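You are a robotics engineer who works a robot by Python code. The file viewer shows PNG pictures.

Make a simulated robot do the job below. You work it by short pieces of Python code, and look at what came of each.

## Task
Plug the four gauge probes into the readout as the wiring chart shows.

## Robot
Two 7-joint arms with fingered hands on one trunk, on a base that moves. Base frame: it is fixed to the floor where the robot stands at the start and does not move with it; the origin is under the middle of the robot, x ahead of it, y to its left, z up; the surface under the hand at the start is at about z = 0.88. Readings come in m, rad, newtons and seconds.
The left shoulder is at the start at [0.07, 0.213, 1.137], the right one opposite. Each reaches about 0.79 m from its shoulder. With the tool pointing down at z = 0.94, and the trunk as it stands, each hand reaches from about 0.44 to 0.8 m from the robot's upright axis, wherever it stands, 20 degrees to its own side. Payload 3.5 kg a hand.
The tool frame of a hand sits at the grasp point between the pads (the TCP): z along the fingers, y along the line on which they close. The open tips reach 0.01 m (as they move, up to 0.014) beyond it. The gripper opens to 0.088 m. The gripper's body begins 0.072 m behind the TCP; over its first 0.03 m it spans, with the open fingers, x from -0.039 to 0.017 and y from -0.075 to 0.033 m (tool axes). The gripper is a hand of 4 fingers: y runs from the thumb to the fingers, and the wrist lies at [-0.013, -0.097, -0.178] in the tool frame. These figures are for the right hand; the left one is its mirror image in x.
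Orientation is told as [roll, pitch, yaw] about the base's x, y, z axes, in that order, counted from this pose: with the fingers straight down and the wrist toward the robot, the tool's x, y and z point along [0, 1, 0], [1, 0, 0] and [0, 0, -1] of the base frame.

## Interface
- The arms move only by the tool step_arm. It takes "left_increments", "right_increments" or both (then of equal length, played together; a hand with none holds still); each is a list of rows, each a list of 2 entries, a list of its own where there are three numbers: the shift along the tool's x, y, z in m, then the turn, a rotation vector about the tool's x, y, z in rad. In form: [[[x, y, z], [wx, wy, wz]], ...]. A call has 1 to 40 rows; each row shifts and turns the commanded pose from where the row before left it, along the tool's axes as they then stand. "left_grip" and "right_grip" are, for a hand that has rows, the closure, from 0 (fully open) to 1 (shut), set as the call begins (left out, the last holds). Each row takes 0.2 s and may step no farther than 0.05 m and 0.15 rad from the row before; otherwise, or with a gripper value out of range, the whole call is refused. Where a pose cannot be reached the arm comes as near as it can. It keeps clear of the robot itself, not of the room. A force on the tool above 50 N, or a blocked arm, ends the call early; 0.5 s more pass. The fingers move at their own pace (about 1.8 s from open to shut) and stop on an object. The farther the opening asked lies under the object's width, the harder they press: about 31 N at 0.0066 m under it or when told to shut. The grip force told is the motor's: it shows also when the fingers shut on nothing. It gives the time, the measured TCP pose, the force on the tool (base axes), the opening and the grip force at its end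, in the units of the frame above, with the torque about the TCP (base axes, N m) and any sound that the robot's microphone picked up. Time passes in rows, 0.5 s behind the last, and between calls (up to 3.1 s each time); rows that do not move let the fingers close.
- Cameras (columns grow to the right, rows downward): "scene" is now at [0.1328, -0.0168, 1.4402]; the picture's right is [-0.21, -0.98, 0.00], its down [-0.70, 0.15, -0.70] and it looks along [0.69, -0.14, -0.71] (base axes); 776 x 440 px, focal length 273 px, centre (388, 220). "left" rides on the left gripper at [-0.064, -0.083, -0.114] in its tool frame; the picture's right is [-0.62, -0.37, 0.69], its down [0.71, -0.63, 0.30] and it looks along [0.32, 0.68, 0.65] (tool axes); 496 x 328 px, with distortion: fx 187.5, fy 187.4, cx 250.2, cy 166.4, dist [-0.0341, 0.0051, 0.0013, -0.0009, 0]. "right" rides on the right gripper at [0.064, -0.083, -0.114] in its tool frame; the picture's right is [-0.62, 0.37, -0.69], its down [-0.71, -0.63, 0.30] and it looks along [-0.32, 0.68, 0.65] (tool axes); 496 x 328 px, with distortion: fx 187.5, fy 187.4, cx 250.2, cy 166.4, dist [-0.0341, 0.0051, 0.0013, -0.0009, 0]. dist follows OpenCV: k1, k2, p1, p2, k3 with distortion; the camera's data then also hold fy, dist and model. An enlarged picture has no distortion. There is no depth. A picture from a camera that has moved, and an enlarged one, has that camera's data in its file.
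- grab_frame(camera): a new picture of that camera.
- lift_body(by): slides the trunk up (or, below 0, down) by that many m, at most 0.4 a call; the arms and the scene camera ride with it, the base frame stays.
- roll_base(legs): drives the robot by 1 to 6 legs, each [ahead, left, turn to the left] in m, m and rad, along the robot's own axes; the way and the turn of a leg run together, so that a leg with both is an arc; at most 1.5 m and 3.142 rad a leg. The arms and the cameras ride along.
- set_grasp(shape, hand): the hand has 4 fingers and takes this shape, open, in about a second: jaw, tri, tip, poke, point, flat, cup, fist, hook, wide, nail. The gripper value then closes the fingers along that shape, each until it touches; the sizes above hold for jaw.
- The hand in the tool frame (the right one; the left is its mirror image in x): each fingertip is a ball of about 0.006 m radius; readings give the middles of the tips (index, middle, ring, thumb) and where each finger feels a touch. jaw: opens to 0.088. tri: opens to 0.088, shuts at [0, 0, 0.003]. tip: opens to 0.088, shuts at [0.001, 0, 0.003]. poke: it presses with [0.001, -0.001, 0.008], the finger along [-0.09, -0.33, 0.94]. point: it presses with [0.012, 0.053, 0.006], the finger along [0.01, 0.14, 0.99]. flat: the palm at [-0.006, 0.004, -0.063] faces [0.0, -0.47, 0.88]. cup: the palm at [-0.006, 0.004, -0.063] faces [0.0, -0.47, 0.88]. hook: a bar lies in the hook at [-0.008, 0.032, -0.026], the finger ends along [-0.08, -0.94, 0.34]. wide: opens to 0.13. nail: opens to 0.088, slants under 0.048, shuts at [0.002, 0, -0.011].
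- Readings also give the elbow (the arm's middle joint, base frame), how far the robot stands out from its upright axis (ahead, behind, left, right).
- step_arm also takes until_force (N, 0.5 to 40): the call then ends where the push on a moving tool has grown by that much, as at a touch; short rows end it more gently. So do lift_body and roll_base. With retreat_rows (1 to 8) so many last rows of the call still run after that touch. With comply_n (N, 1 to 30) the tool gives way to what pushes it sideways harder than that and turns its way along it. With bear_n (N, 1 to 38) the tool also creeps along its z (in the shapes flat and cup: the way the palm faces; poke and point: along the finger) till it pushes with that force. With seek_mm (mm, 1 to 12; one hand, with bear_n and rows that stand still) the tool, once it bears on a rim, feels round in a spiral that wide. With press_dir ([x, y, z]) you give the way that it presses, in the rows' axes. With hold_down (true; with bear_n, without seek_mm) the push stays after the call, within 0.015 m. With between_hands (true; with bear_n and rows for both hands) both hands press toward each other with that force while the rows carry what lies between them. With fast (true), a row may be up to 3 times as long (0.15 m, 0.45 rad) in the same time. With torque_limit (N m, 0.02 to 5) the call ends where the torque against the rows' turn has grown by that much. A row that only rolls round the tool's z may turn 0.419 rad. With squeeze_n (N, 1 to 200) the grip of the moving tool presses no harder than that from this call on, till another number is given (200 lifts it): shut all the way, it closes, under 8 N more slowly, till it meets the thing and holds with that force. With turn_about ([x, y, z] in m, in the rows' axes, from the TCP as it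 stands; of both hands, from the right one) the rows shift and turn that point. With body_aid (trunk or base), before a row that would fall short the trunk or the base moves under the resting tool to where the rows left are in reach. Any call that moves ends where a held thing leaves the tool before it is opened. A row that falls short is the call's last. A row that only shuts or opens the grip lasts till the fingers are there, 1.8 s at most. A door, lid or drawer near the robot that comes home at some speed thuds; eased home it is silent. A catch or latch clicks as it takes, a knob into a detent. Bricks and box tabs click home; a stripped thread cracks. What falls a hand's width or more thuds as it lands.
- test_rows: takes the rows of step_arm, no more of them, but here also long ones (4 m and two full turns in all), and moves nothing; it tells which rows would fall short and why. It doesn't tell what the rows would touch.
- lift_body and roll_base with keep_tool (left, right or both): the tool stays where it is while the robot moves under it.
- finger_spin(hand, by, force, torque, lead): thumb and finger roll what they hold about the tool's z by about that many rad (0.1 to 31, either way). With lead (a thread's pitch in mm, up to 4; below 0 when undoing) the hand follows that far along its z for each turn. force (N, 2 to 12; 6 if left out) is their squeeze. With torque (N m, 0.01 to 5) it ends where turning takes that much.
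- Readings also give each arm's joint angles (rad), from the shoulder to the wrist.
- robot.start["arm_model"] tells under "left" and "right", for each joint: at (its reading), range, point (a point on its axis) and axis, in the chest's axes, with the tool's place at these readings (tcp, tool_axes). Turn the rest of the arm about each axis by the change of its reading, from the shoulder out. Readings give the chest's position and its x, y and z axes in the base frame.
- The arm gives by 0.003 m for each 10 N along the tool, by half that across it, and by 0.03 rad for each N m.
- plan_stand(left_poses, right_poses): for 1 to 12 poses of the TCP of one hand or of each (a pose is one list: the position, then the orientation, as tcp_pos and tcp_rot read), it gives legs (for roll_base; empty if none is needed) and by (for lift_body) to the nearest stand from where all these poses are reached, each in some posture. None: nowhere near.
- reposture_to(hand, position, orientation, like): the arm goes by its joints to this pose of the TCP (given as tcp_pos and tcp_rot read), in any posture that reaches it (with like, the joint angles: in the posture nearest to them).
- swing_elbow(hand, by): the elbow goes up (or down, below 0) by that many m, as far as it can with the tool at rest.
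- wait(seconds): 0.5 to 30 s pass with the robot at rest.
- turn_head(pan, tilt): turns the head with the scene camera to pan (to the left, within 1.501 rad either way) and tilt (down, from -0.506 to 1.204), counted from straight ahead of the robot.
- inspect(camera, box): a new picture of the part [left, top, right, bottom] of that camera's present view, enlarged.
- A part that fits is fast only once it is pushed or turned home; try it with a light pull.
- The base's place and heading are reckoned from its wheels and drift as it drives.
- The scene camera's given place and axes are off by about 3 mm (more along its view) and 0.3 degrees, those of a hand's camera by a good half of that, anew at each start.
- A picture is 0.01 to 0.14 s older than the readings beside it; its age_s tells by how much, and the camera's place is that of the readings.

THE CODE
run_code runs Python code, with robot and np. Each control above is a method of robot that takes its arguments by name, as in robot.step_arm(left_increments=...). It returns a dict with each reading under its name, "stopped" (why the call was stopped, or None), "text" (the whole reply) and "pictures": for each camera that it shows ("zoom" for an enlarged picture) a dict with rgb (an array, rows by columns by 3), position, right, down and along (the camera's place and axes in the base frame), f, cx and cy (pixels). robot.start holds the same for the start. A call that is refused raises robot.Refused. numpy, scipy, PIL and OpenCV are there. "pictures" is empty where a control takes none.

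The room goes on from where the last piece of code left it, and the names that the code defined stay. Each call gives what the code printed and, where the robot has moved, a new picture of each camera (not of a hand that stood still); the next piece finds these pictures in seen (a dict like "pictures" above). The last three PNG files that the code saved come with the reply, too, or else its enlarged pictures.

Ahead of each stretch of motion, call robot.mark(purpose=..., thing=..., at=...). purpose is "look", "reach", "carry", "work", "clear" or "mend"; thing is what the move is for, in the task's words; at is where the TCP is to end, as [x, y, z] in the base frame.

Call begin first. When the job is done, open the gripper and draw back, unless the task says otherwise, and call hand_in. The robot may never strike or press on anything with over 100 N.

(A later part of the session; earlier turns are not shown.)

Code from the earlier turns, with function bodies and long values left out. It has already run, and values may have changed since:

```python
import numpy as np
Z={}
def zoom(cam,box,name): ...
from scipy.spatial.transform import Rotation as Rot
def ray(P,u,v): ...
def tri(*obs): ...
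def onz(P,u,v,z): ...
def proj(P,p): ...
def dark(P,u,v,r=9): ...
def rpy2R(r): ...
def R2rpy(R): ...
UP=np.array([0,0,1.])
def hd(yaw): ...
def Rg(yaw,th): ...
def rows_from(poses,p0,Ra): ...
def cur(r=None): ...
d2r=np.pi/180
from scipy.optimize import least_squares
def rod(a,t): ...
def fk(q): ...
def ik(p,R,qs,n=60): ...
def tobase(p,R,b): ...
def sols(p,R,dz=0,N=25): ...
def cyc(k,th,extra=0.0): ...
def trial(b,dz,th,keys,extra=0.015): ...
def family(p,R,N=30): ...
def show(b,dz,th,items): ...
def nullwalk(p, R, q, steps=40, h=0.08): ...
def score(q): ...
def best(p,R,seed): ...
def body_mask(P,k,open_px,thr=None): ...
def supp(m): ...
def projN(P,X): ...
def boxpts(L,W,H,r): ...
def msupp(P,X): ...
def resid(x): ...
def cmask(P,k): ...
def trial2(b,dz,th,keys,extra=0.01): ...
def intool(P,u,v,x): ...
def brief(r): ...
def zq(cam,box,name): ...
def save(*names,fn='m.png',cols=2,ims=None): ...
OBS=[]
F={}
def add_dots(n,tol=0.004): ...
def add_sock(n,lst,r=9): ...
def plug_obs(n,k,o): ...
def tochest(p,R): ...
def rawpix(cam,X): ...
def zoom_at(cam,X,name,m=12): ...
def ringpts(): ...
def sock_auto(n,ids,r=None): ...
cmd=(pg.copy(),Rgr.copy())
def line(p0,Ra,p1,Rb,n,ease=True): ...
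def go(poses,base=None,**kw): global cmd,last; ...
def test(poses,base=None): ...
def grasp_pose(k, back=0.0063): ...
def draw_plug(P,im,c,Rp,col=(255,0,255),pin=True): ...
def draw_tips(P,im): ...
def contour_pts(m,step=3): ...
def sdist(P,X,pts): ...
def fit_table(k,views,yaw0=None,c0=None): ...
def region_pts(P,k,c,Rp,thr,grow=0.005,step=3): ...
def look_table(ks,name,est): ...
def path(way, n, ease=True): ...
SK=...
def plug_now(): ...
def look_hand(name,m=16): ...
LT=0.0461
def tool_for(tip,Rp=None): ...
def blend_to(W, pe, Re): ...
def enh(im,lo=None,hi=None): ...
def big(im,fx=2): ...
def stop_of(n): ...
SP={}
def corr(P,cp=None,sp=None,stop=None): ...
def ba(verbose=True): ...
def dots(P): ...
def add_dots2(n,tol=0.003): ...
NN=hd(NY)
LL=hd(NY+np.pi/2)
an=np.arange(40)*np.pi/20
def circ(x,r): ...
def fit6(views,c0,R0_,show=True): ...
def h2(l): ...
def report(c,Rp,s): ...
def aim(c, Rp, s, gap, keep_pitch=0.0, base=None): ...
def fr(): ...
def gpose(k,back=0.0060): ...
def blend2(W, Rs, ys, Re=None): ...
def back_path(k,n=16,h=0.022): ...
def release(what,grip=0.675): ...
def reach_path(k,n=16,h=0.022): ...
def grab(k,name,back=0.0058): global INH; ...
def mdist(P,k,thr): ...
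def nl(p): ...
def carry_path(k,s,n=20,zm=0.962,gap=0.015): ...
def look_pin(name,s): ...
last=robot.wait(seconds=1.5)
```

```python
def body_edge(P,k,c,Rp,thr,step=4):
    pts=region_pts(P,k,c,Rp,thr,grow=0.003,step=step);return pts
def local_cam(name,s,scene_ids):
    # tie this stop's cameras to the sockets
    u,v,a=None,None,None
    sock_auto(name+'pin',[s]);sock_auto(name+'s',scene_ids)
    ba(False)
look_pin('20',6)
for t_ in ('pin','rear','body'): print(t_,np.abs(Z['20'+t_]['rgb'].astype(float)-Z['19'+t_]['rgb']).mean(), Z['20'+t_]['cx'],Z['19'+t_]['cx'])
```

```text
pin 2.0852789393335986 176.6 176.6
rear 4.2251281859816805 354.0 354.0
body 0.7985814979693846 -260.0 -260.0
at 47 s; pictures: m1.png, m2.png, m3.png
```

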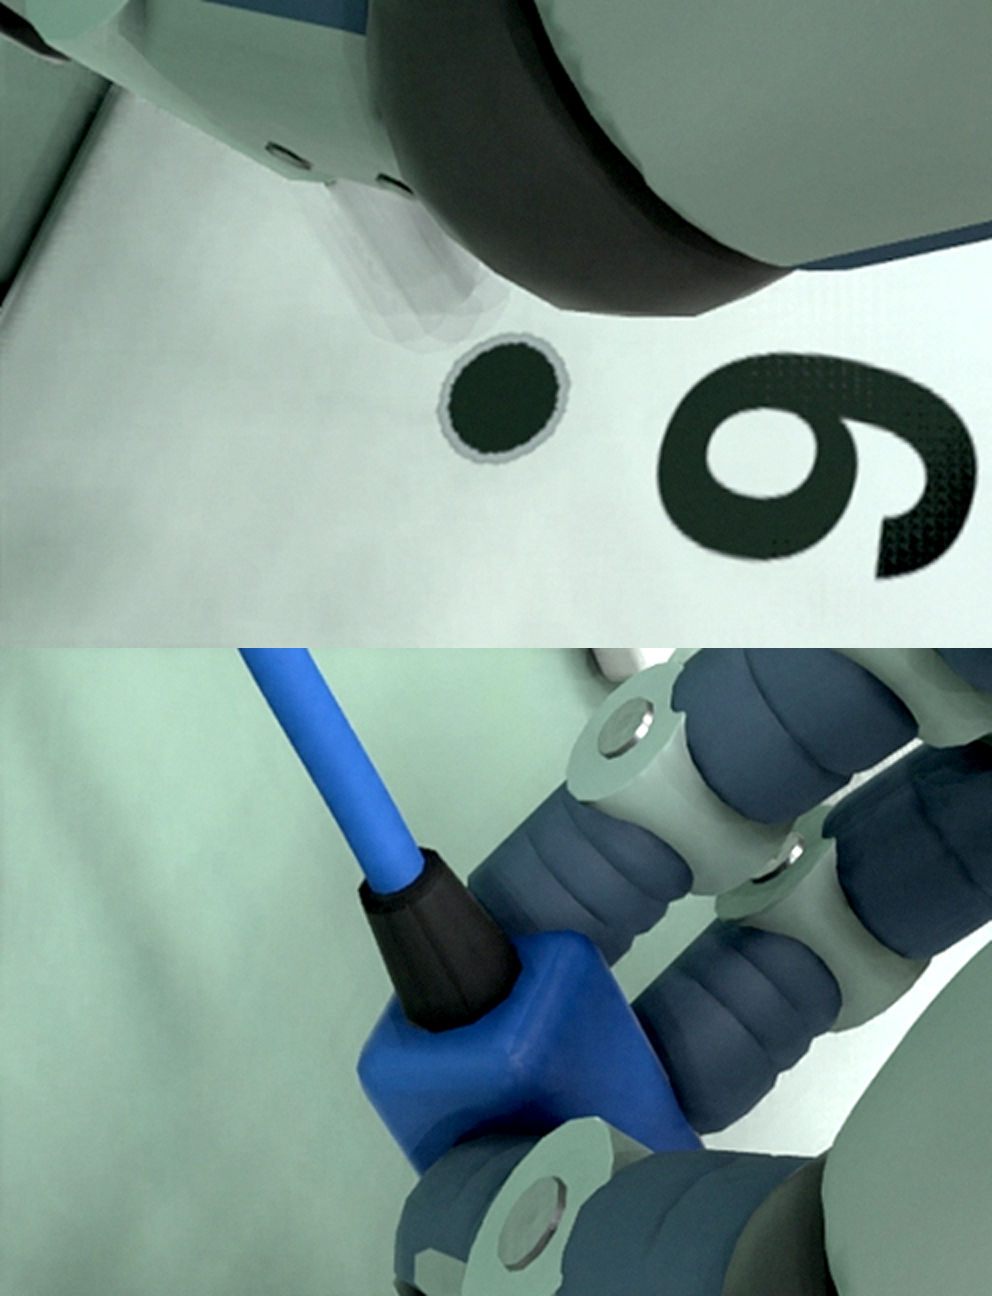

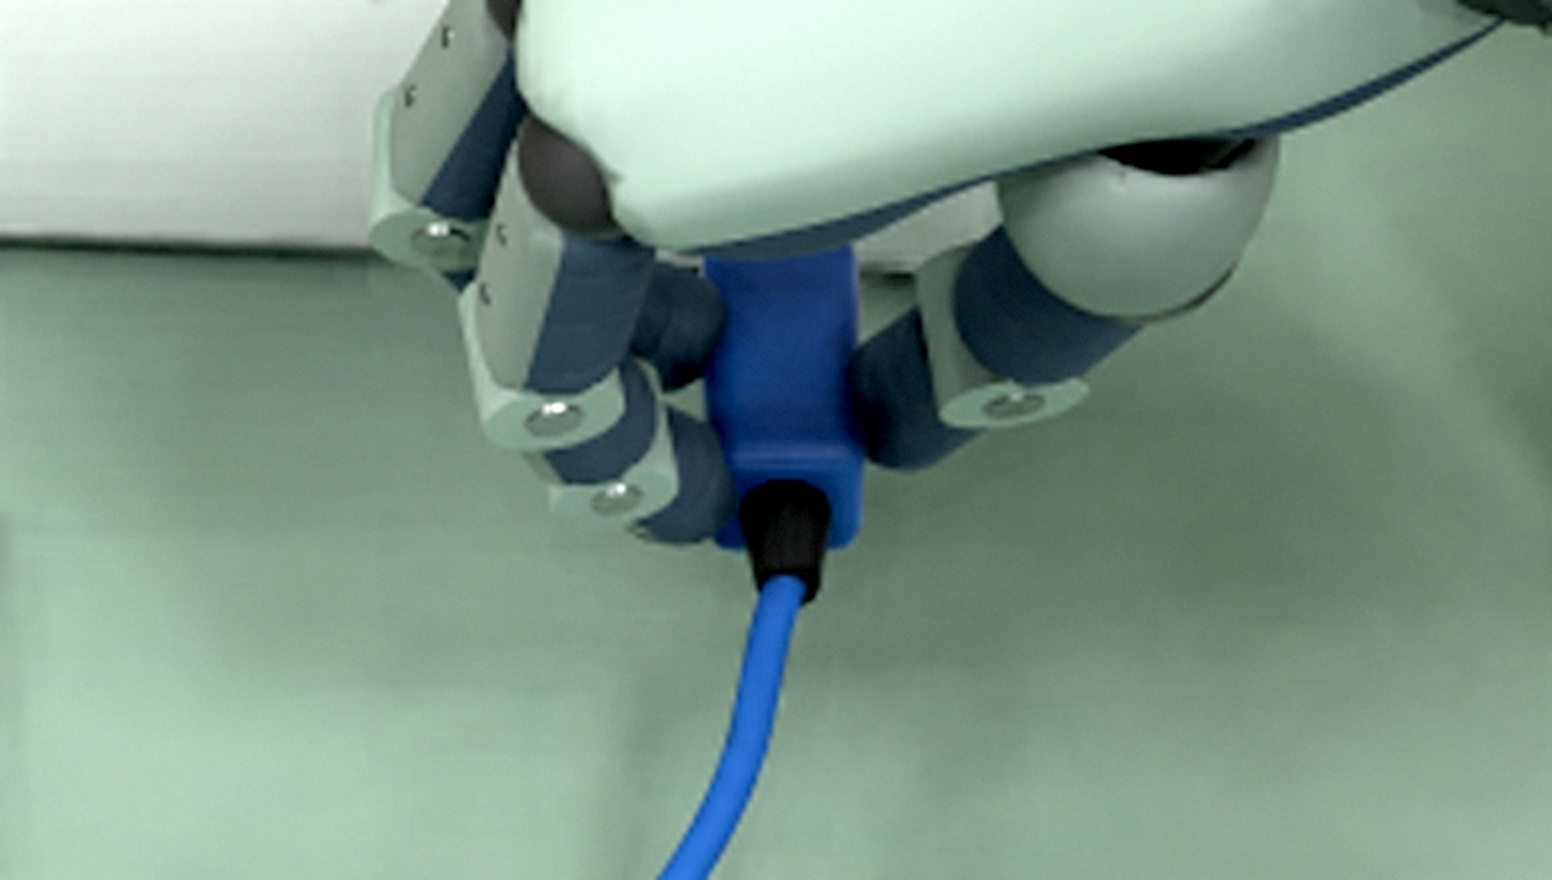

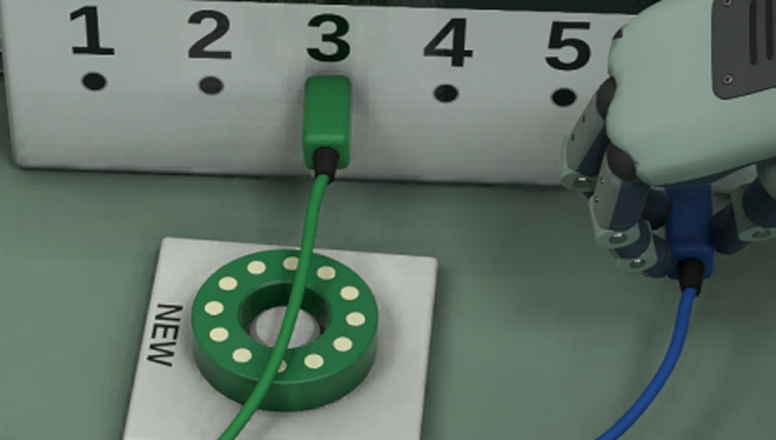

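```python
OBS.append(('20pin','s6',503/2-.25,398/2-.25,0.0007*Z['20pin']['f']));sock_auto('20s',[1,2,4,5]);add_dots2('20s');ba(False)
for i in (1,3,4,6): SK[i]=F['s%d'%i].copy()
print(SK,SP['20r']*1000,SP['20s']*1000)
Pp,Pr,Ps=corr(Z['20pin']),corr(Z['20rear']),corr(Z['20body'])
V=[(Pp,h2([(336,198),(360,236),(385,274),(405,303),(425,314),(450,312),(470,296),(478,280)]),'pin',0.0003),
(Pr,h2([(395,347),(372,392),(358,425),(385,478),(418,526),(515,288),(545,283),(582,286),(602,310),(635,368),(668,435),(703,498)]),'body',0.0003),
(Pr,h2([(359,242),(380,305),(402,362),(437,204),(480,258),(518,308)]),'boot',0.0005),
(Ps,h2([(853,255),(857,290),(858,335),(862,470),(860,525),(845,546),(735,547),(716,535),(706,265),(706,400),(710,425)]),'body',0.0004),
(Ps,h2([(741,520),(755,585),(829,520),(818,590)]),'boot',0.0005)]
c,Rp=fit6(V,*plug_now());report(c,Rp,6);report(*plug_now(),6)
```

```text
20s 1 [94.  81.3] 93.7 81.1 325
20s 2 [210.8  85.4] 210.6 85.2 333
20s 4 [445.4  93.6] 445.7 93.0 330
20s 5 [563.2  97.8] 563.5 97.1 344
20s 11 [np.float64(0.5), np.float64(0.2), np.float64(0.3), np.float64(0.2), np.float64(0.3), np.float64(0.2), np.float64(0.3), np.float64(0.1), np.float64(0.3), np.float64(0.2), np.float64(0.2)]
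{1: array([ 0.758 , -0.2859,  0.9215]), 3: array([ 0.7334, -0.3576,  0.9215]), 4: array([ 0.7211, -0.3935,  0.9215]), 6: array([ 0.6965, -0.4652,  0.9215])} [ 0.6817 -0.0257 -0.0129  0.0685  1.963  -0.681 ] [ 0.0061  0.0118  0.0046 -0.1487  0.073   0.1716]
x [ 0.0004 -0.0014 -0.0003 -0.0775 -0.0226 -0.0123 -0.0437 -0.0047] rms 0.59 tip sd mm [0.2042 0.2736]
tip: gap 13.2 left -0.2 up 1.1 mm; yaw -0.3 pitch(up) 1.0 roll -4.5
tip: gap 13.6 left 1.8 up 0.4 mm; yaw 0.3 pitch(up) -0.3 roll -0.1
at 47 s; pictures: m1.png
```

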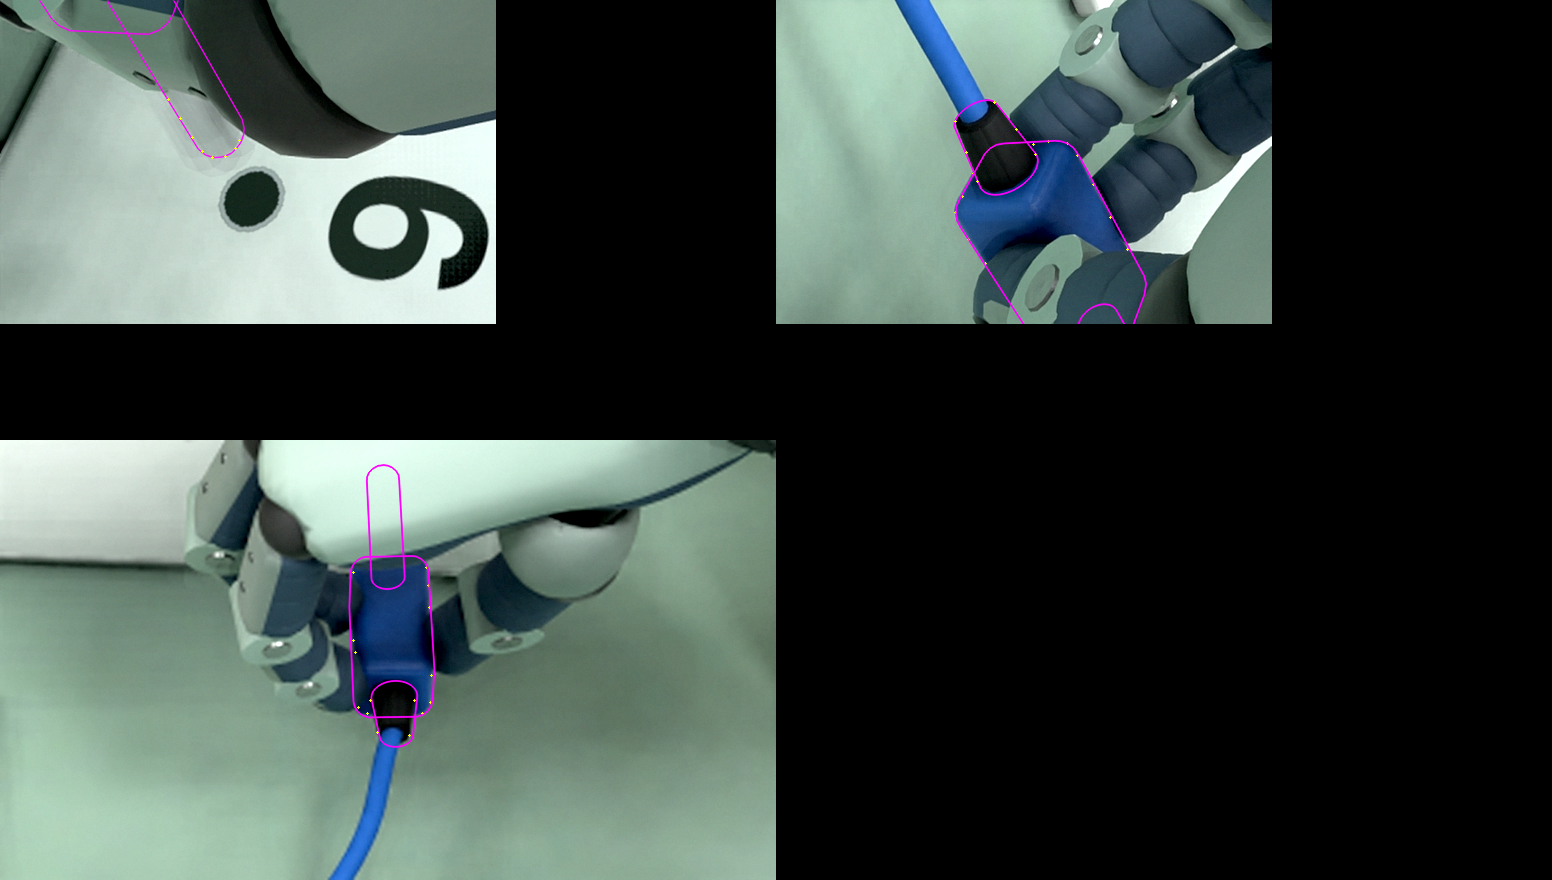

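```python
p,R=cur();INH=(R.T@(c-p),R.T@Rp);print(INH[0])
pa,Ra=aim(c,Rp,6,0.005,0.7*d2r);pa=pa+0.0003*LL
robot.mark(purpose='work',thing='probe C plug (blue) into channel 6',at=list(map(float,pa+0.035*NN)))
go(line(*cmd,pa,Ra,2,False)+line(pa,Ra,pa+0.017*NN,Ra,4,False),until_force=7)
fr();report(*plug_now(),6)
look_hand('21')
```

```text
[-0.0038 -0.0015  0.0072]
target [ 0.6573 -0.4511  0.9261] err mm [-8.6  2.1 -2.2] rot err deg [0.06 0.17 0.34]
stopped: stopped in row 6 (right hand): the force on the tool changed by as much as was asked; the commanded pose now lies on the row's line, as far along as the tool got
  t 49.0
  right_tcp_pos [0.6487, -0.449, 0.9239]
  right_tcp_rot [-0.345, 0.002, 1.242]
  right_force [-3.0, 1.6, 0.1]
  right_moment [0.01, -0.05, 0.01]
  right_grip_width 0.0089
  right_grip_force 14.1
  right_fingertips [[0.0056, 0.0101, 0.0011], [-0.0085, 0.01, 0.0033], [-0.0212, -0.0025, -0.055], [-0.0015, -0.0123, 0.0027]]
  right_joint angles [2.426, 1.051, -0.461, 1.337, -0.463, -0.471, -1.719]
  right_elbow [0.3553, -0.4953, 1.2926]
  chest position [-0.0245, -0.1629, 1.2082]
  robot x, y, heading [-0.0278, -0.1596, 0.499]
  * right_touch [[0.006, 0.0075, 0.0024], [-0.0072, 0.0073, 0.0026], None, [-0.0011, -0.0074, 0.003]]
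  * right joints allow a turn about the tool's z of [3.665, -2.443]
  * stopped in row 6 (right hand) the force on the tool changed by as much as was asked; the commanded pose now lies on the row's line, as far along as the tool got
force along/left/up [-3.4  0.5  0.1] TCP along 0.7592 None
tip: gap -1.6 left -1.6 up -2.4 mm; yaw 0.0 pitch(up) 0.9 roll -4.4
at 49 s; pictures: scene, right, m1.png
```

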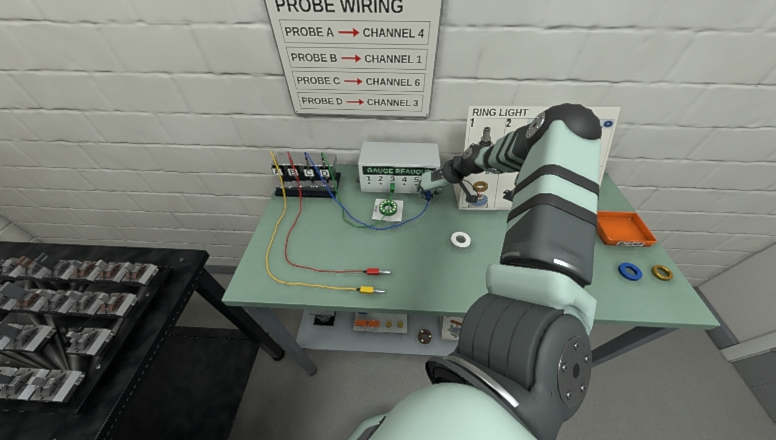

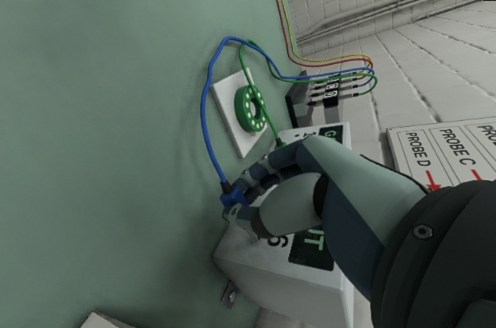

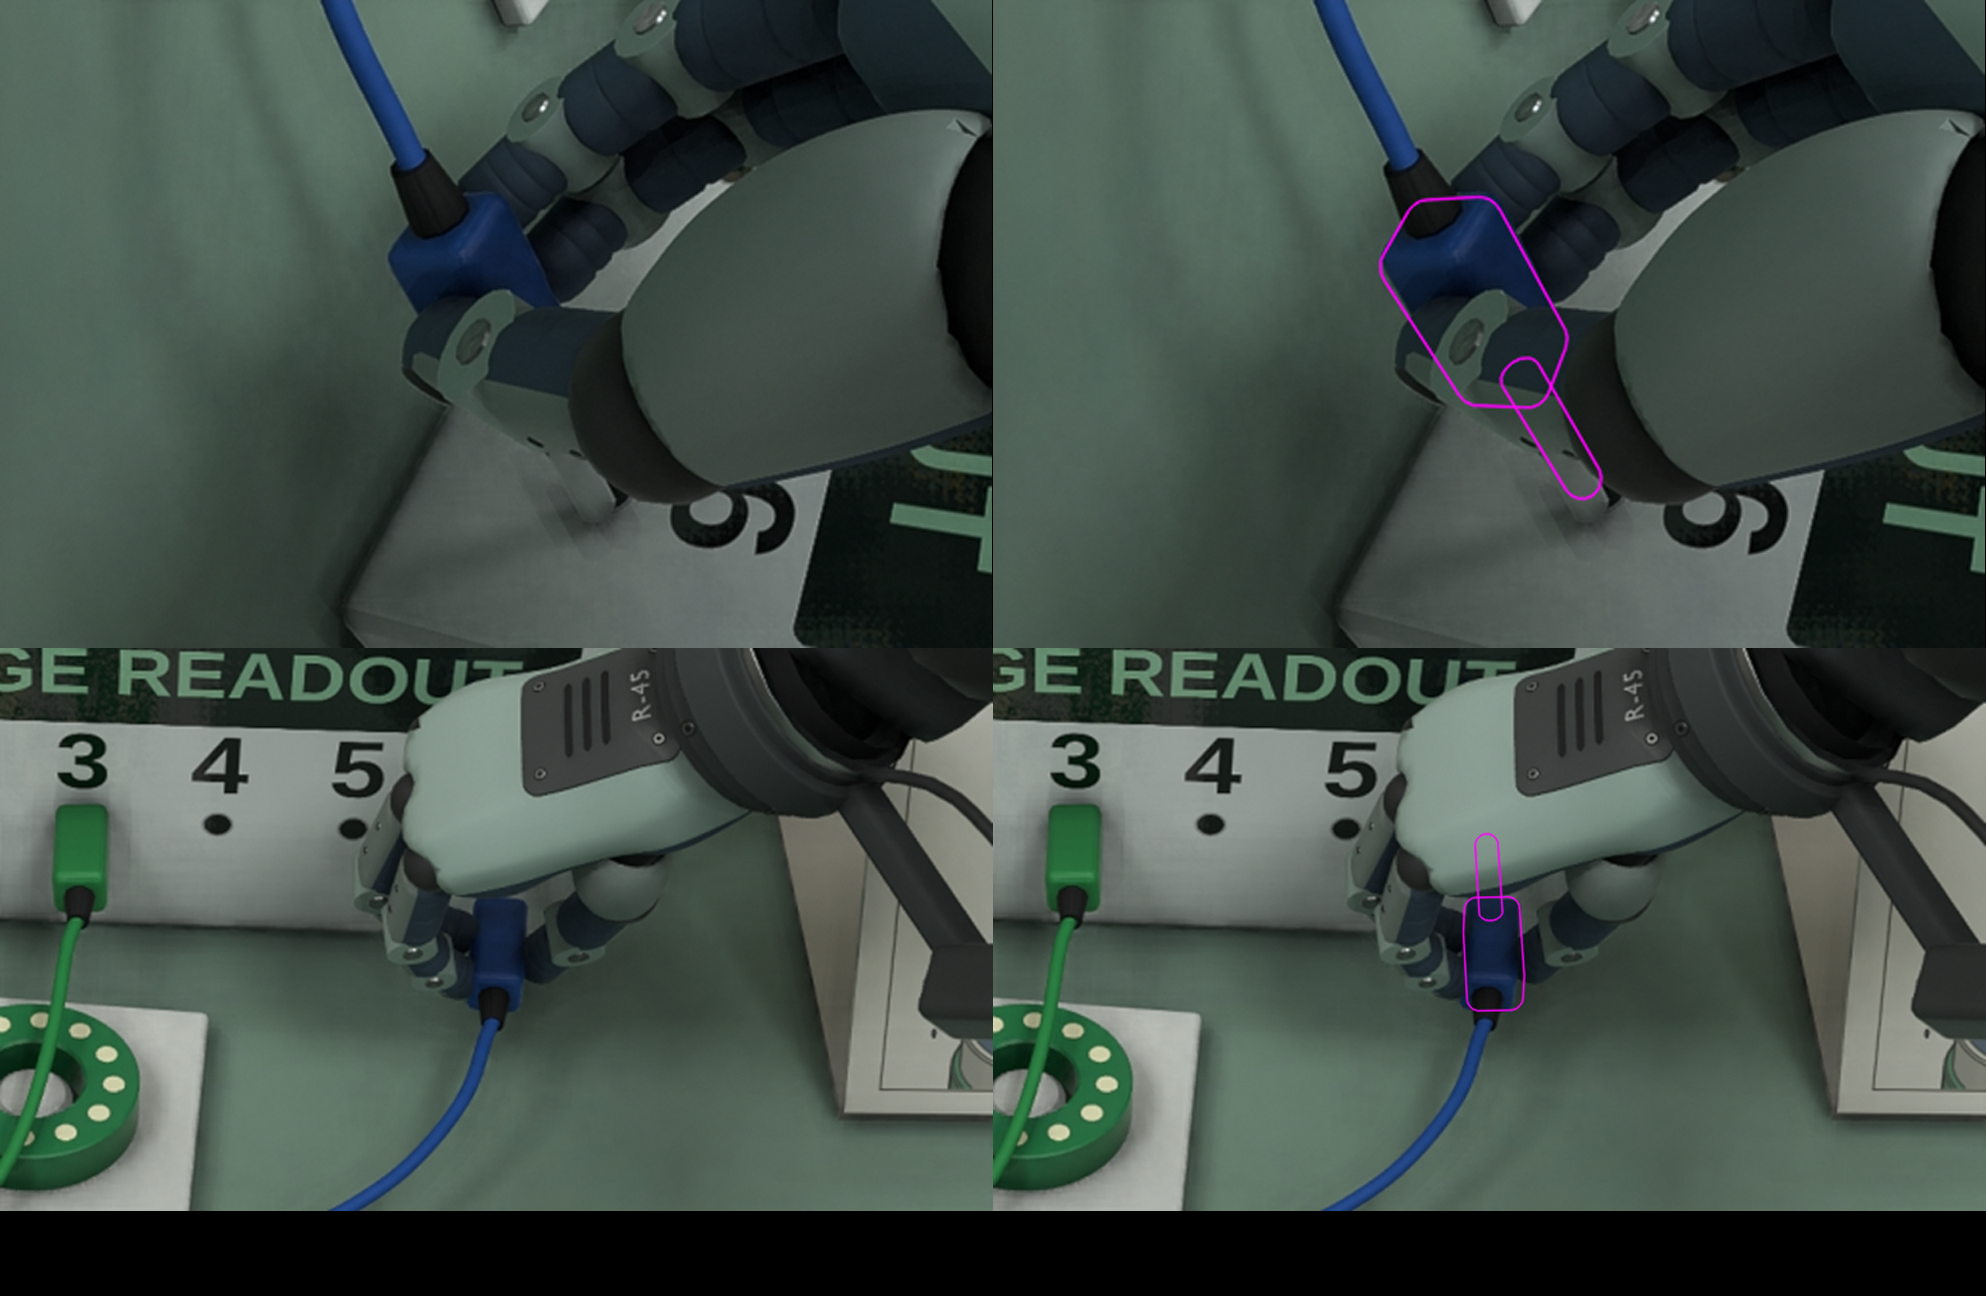

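```python
look_pin('22',6)
```

```text
at 49 s; pictures: m1.png, m2.png, m3.png
```

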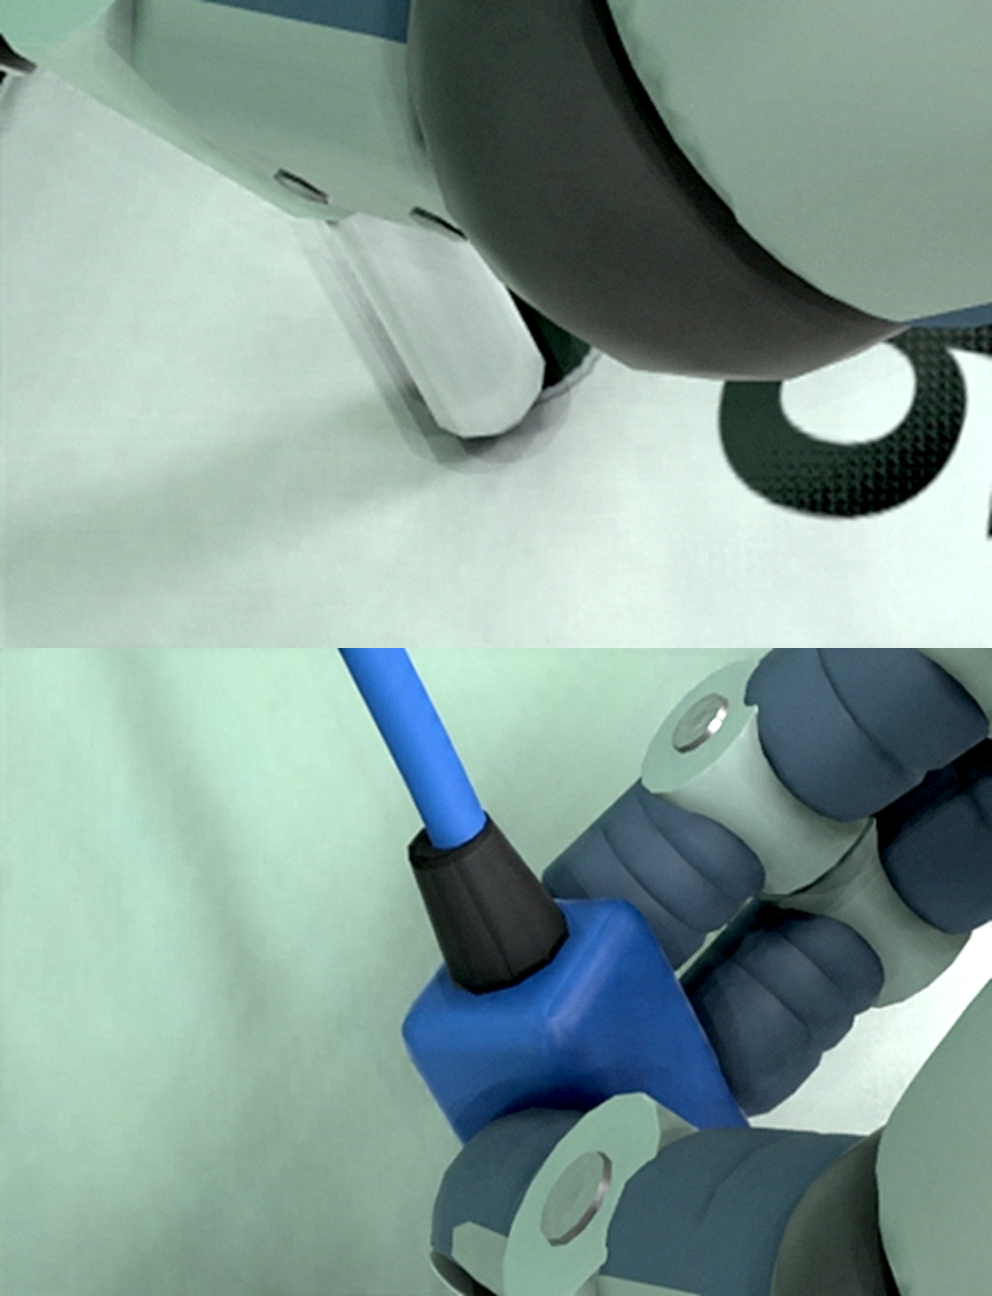

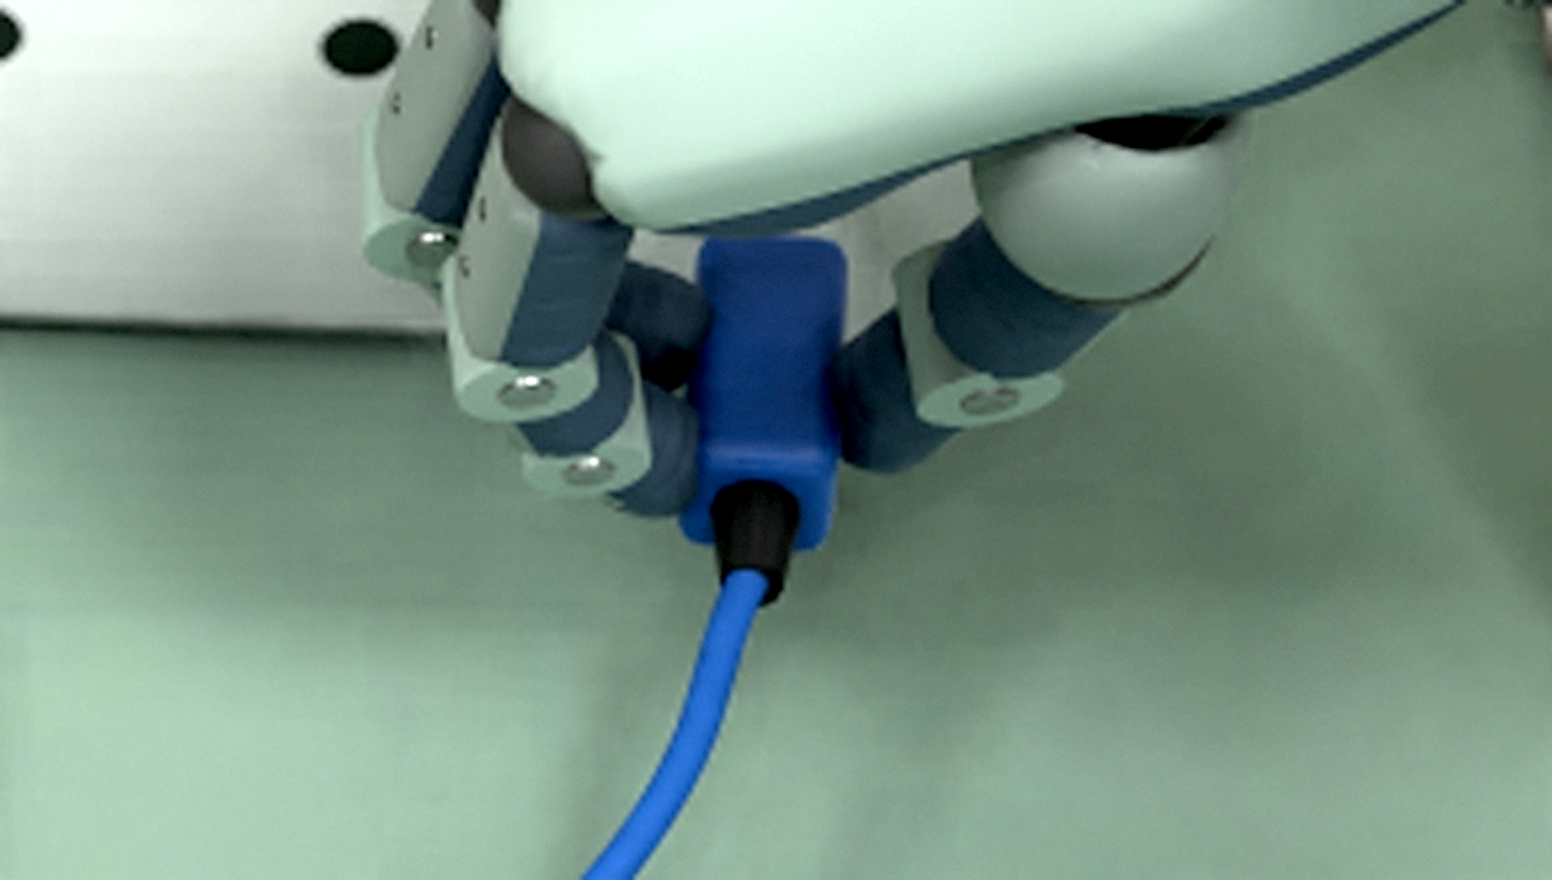

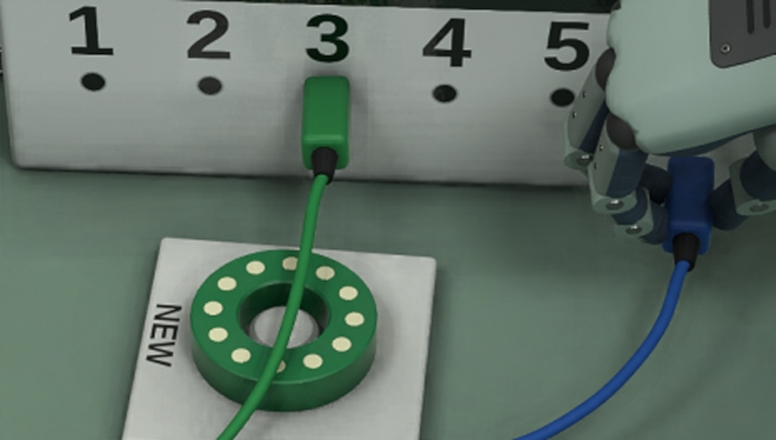

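```python
sock_auto('22s',[1,2,4]);add_dots2('22s')
def hole_from_rim(n,s,pts,r):
    P=corr(Z[n])
    def rs(x):
        X=SK[s]+x[0]*LL+x[1]*UP+r*(np.cos(an)[:,None]*LL+np.sin(an)[:,None]*UP);return np.r_[sdist(P,X,pts),x/0.001]
    x=least_squares(rs,np.zeros(2),x_scale=0.001).x;print('hole shift mm',x*1000);return proj(P,SK[s]+x[0]*LL+x[1]*UP)
# radius of the light rim, from the earlier full view
P=corr(Z['20pin'])
def onface(P,u,v):
    o,d=ray(P,u,v);return o+d*((SK[6]-o)@NN)/(d@NN)
print([round(np.linalg.norm(onface(P,*q)-SK[6])*1000,1) for q in h2([(437,412),(570,385),(515,332),(492,464)])])
uv=hole_from_rim('22pin',6,h2([(542,402),(576,382),(601,351)]),0.0047);OBS.append(('22pin','s6',uv[0],uv[1],0.001*Z['22pin']['f']));ba(False)
Pp,Pr,Ps=corr(Z['22pin']),corr(Z['22rear']),corr(Z['22body'])
V=[(Pp,h2([(343,228),(380,310),(420,392),(438,422),(462,437),(500,434),(530,412),(544,385),(543,358),(510,292),(530,330)]),'pin',0.0003),
(Pr,h2([(443,318),(418,350),(402,383),(430,440),(462,494),(560,252),(595,250),(628,253),(650,275),(680,335),(712,405),(748,478)]),'body',0.0003),
(Pr,h2([(408,200),(430,265),(452,328),(492,170),(532,226),(566,274)]),'boot',0.0005),
(Ps,h2([(720,238),(770,237),(825,239),(846,260),(844,320),(838,470),(832,525),(815,549),(700,544),(680,525),(697,265),(696,380)]),'body',0.0004),
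(Ps,h2([(711,515),(722,580),(798,515),(784,585)]),'boot',0.0005)]
c,Rp=fit6(V,*plug_now());report(c,Rp,6);report(*plug_now(),6)
```

```text
22s 1 [93.9 81.4] 92.7 81.5 331
22s 2 [210.6  85.5] 209.6 85.5 339
22s 4 [445.   93.7] 444.5 93.2 330
22s 11 [np.float64(0.7), np.float64(0.3), np.float64(0.3), np.float64(0.3), np.float64(0.4), np.float64(0.3), np.float64(0.3), np.float64(0.3), np.float64(0.2), np.float64(0.2), np.float64(0.3)]
[np.float64(4.5), np.float64(4.4), np.float64(4.6), np.float64(4.4)]
hole shift mm [-1.4864  1.1975]
x [-0.0009  0.0006  0.001   0.0093 -0.0375 -0.0844 -0.0171 -0.0114] rms 0.65 tip sd mm [0.2375 0.2328]
tip: gap -0.4 left -4.7 up 0.6 mm; yaw -4.7 pitch(up) 3.4 roll -3.7
tip: gap -1.6 left -1.6 up -2.4 mm; yaw 0.0 pitch(up) 0.9 roll -4.4
at 49 s; pictures: m1.png
```

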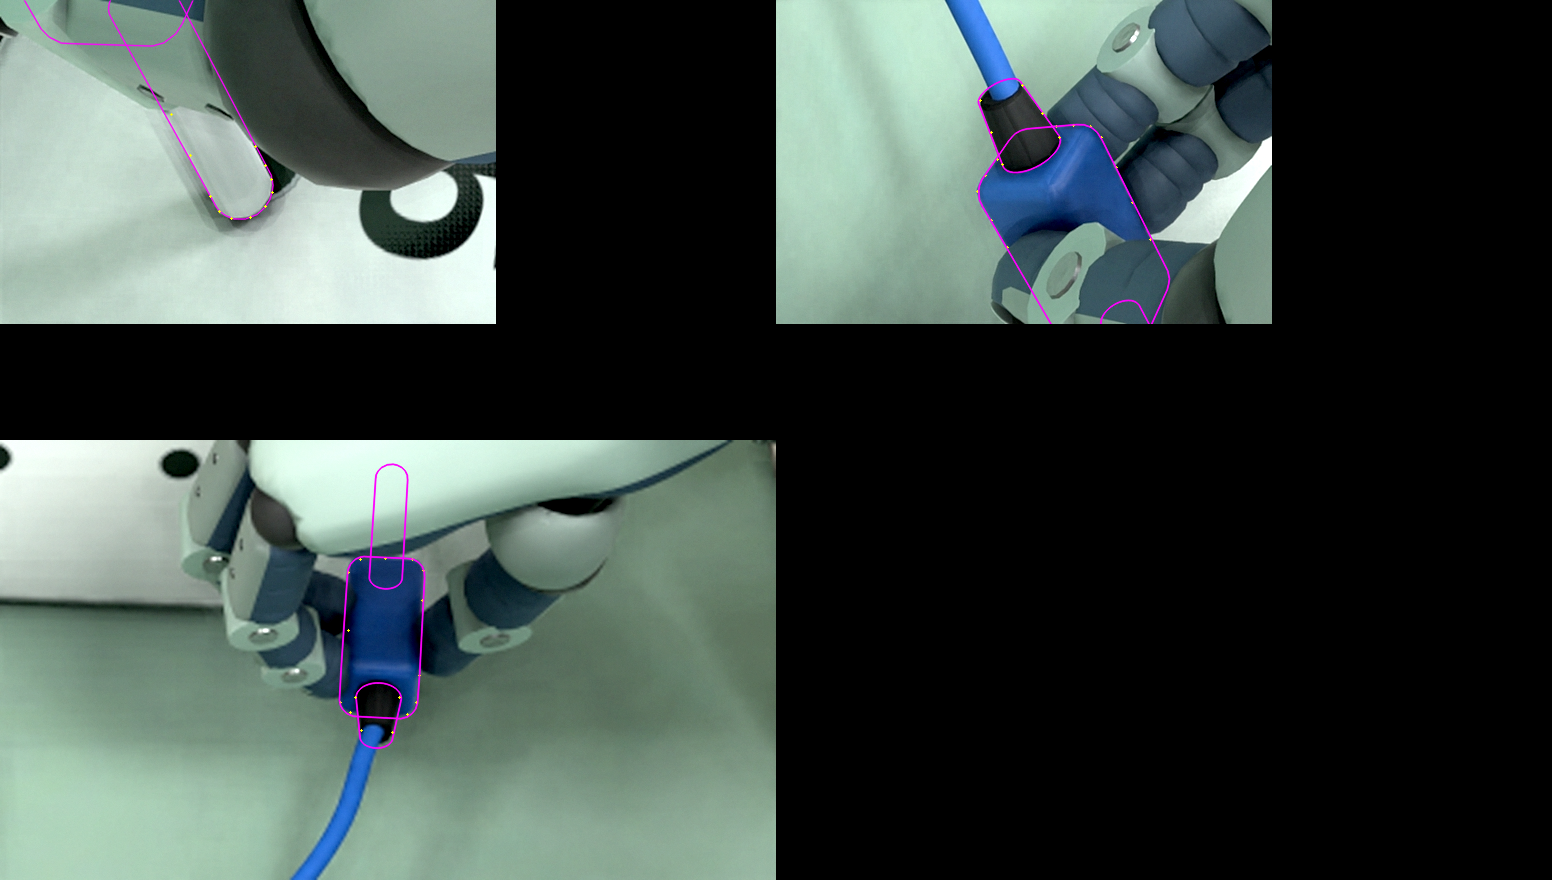

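```python
p,R=cur();INH=(R.T@(c-p),R.T@Rp)
cmd=(pa+((p-pa)@NN)*NN,Ra)
def aim2(c,Rp,s,gap,frac=1.0):
    a=Rp[:,0];D=Rot.from_rotvec(frac*np.cross(a,NN)).as_matrix();tip=c+LT*a;p,R=cmd
    return SK[s]-gap*NN+D@(p-tip),D@R
pb_,Rb_=aim2(c,Rp,6,0.003,0.7)
robot.mark(purpose='mend',thing='probe C plug (blue) into channel 6',at=list(map(float,pb_)))
go([(cmd[0]-0.0025*NN,cmd[1])]+line(cmd[0]-0.0025*NN,cmd[1],pb_,Rb_,2,False))
fr();report(*plug_now(),6);look_pin('23',6)
```

```text
target [ 0.6463 -0.4454  0.9275] err mm [1.3 0.6 0.2] rot err deg [-0.18  0.18  0.18]
stopped: None
  t 50.2
  right_tcp_pos [0.6476, -0.4448, 0.9277]
  right_tcp_rot [-0.305, 0.005, 1.296]
  right_force [-0.6, 0.2, 0.2]
  right_moment [0.01, -0.03, 0.01]
  right_grip_width 0.0084
  right_grip_force 13.4
  right_fingertips [[0.0066, 0.0088, 0.0018], [-0.0064, 0.0109, 0.0037], [-0.0212, -0.0025, -0.055], [-0.0026, -0.0109, 0.0028]]
  right_joint angles [2.396, 1.056, -0.428, 1.285, -0.475, -0.567, -1.712]
  right_elbow [0.3584, -0.4934, 1.2883]
  chest position [-0.024, -0.1629, 1.2082]
  robot x, y, heading [-0.0278, -0.1596, 0.499]
  * right_touch [[0.0078, 0.0069, 0.0021], [-0.0069, 0.0079, 0.0043], None, [-0.0022, -0.0074, 0.0031]]
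  * right joints allow a turn about the tool's z of [3.665, -2.443]
force along/left/up [-0.6 -0.   0.2] TCP along 0.7568 None
tip: gap 1.9 left 1.6 up 2.4 mm; yaw -1.6 pitch(up) 1.1 roll -4.1
at 50 s; pictures: scene, right, m1.png, m2.png, m3.png
```

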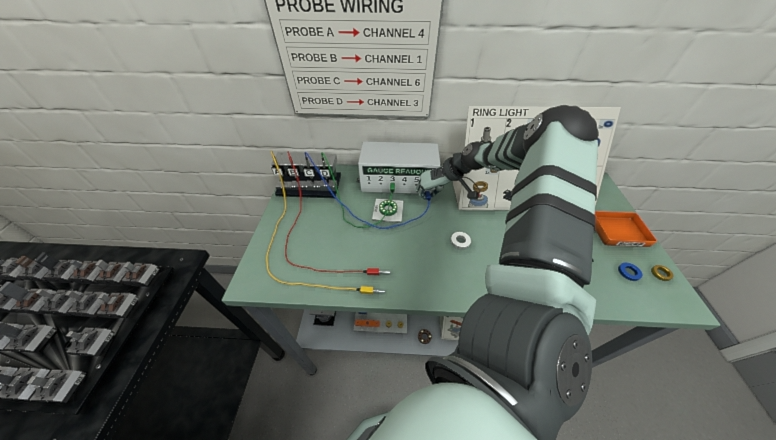

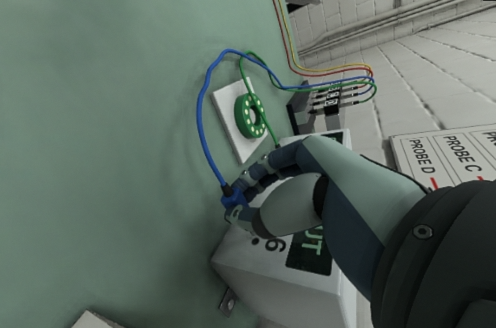

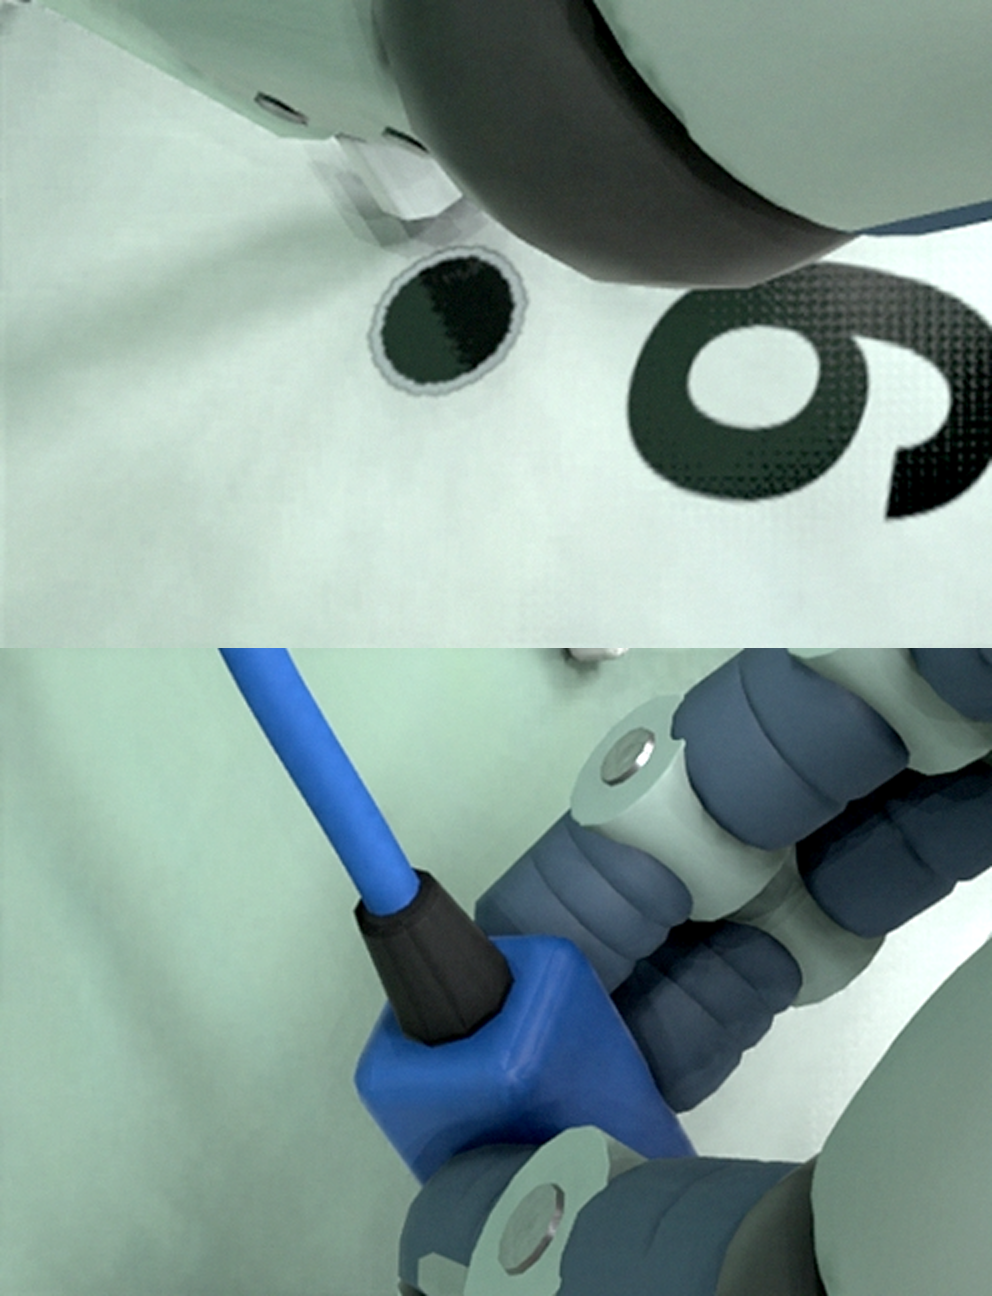

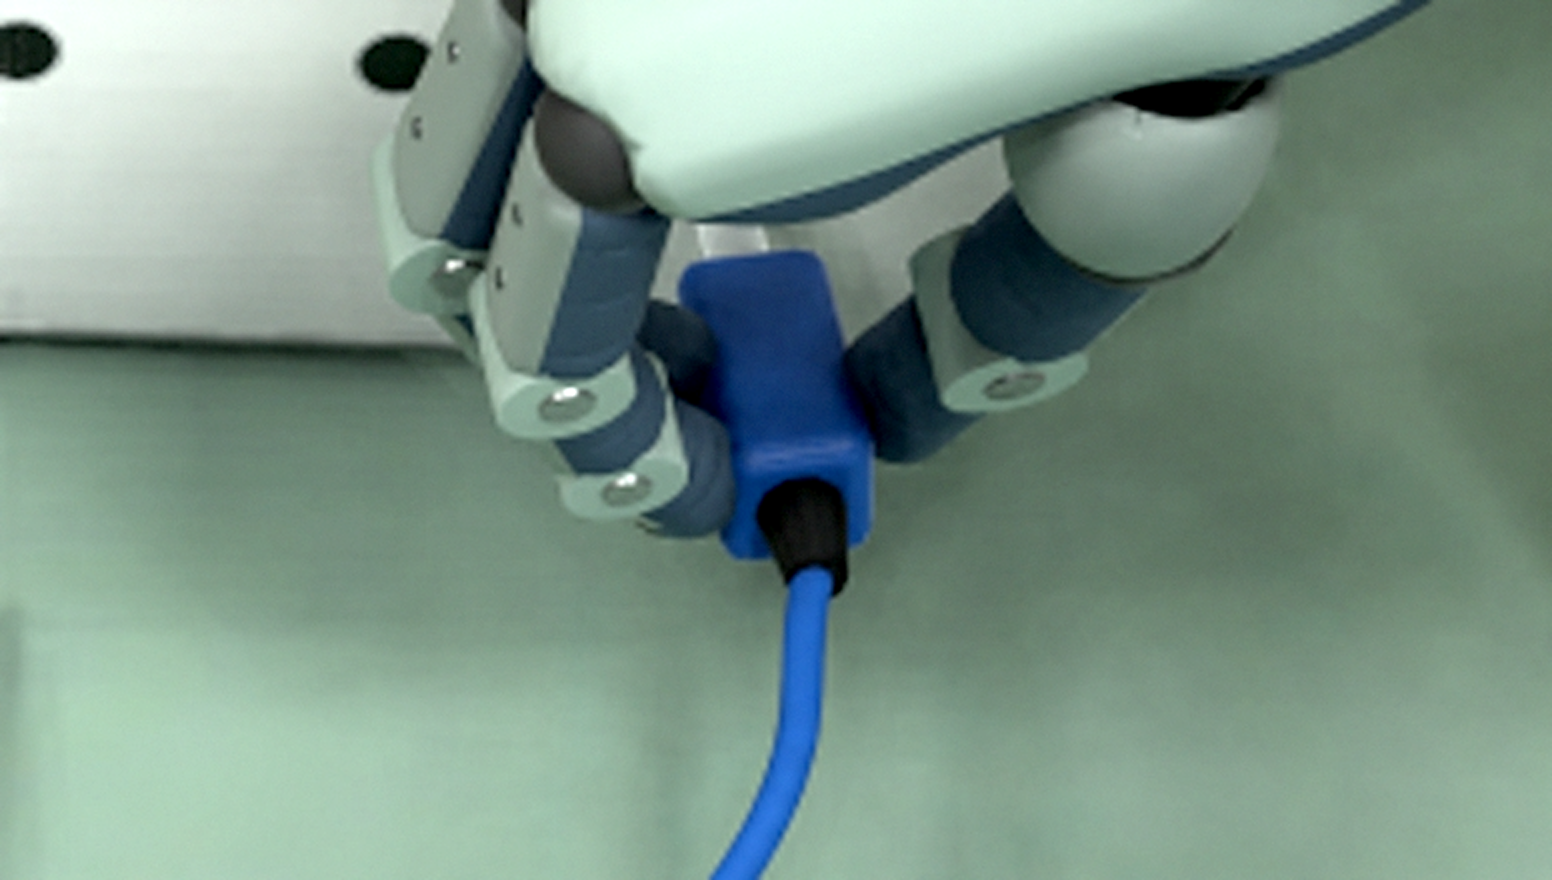

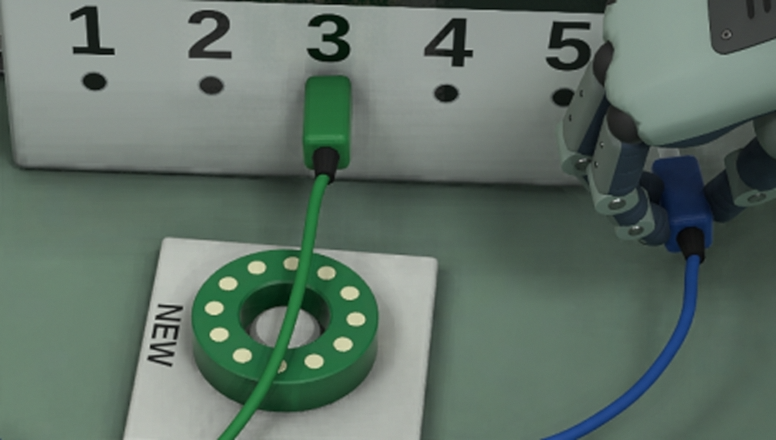

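```python
last=robot.wait(seconds=2.5);brief(last)
look_pin('24',6)
```

```text
stopped: None
  t 52.7
  right_tcp_pos [0.6474, -0.4447, 0.9279]
  right_tcp_rot [-0.305, 0.005, 1.294]
  right_force [0.2, 0.2, -0.2]
  right_moment [0.02, 0.0, 0.0]
  right_grip_width 0.0088
  right_grip_force 13.8
  right_fingertips [[0.0067, 0.01, 0.0017], [-0.0087, 0.0105, 0.0035], [-0.0212, -0.0025, -0.055], [-0.0014, -0.0113, 0.0034]]
  right_joint angles [2.396, 1.056, -0.428, 1.285, -0.475, -0.567, -1.712]
  right_elbow [0.3579, -0.4939, 1.2892]
  chest position [-0.0243, -0.1628, 1.2082]
  robot x, y, heading [-0.0278, -0.1596, 0.499]
  * left_mean force [-0.05, 0.04, -0.16]
  * right_mean force [0.22, 0.06, -0.07]
  * right_touch [[0.0068, 0.0069, 0.0017], [-0.009, 0.008, 0.0041], None, [-0.001, -0.0064, 0.0029]]
at 53 s; pictures: scene, m1.png, m2.png, m3.png
```

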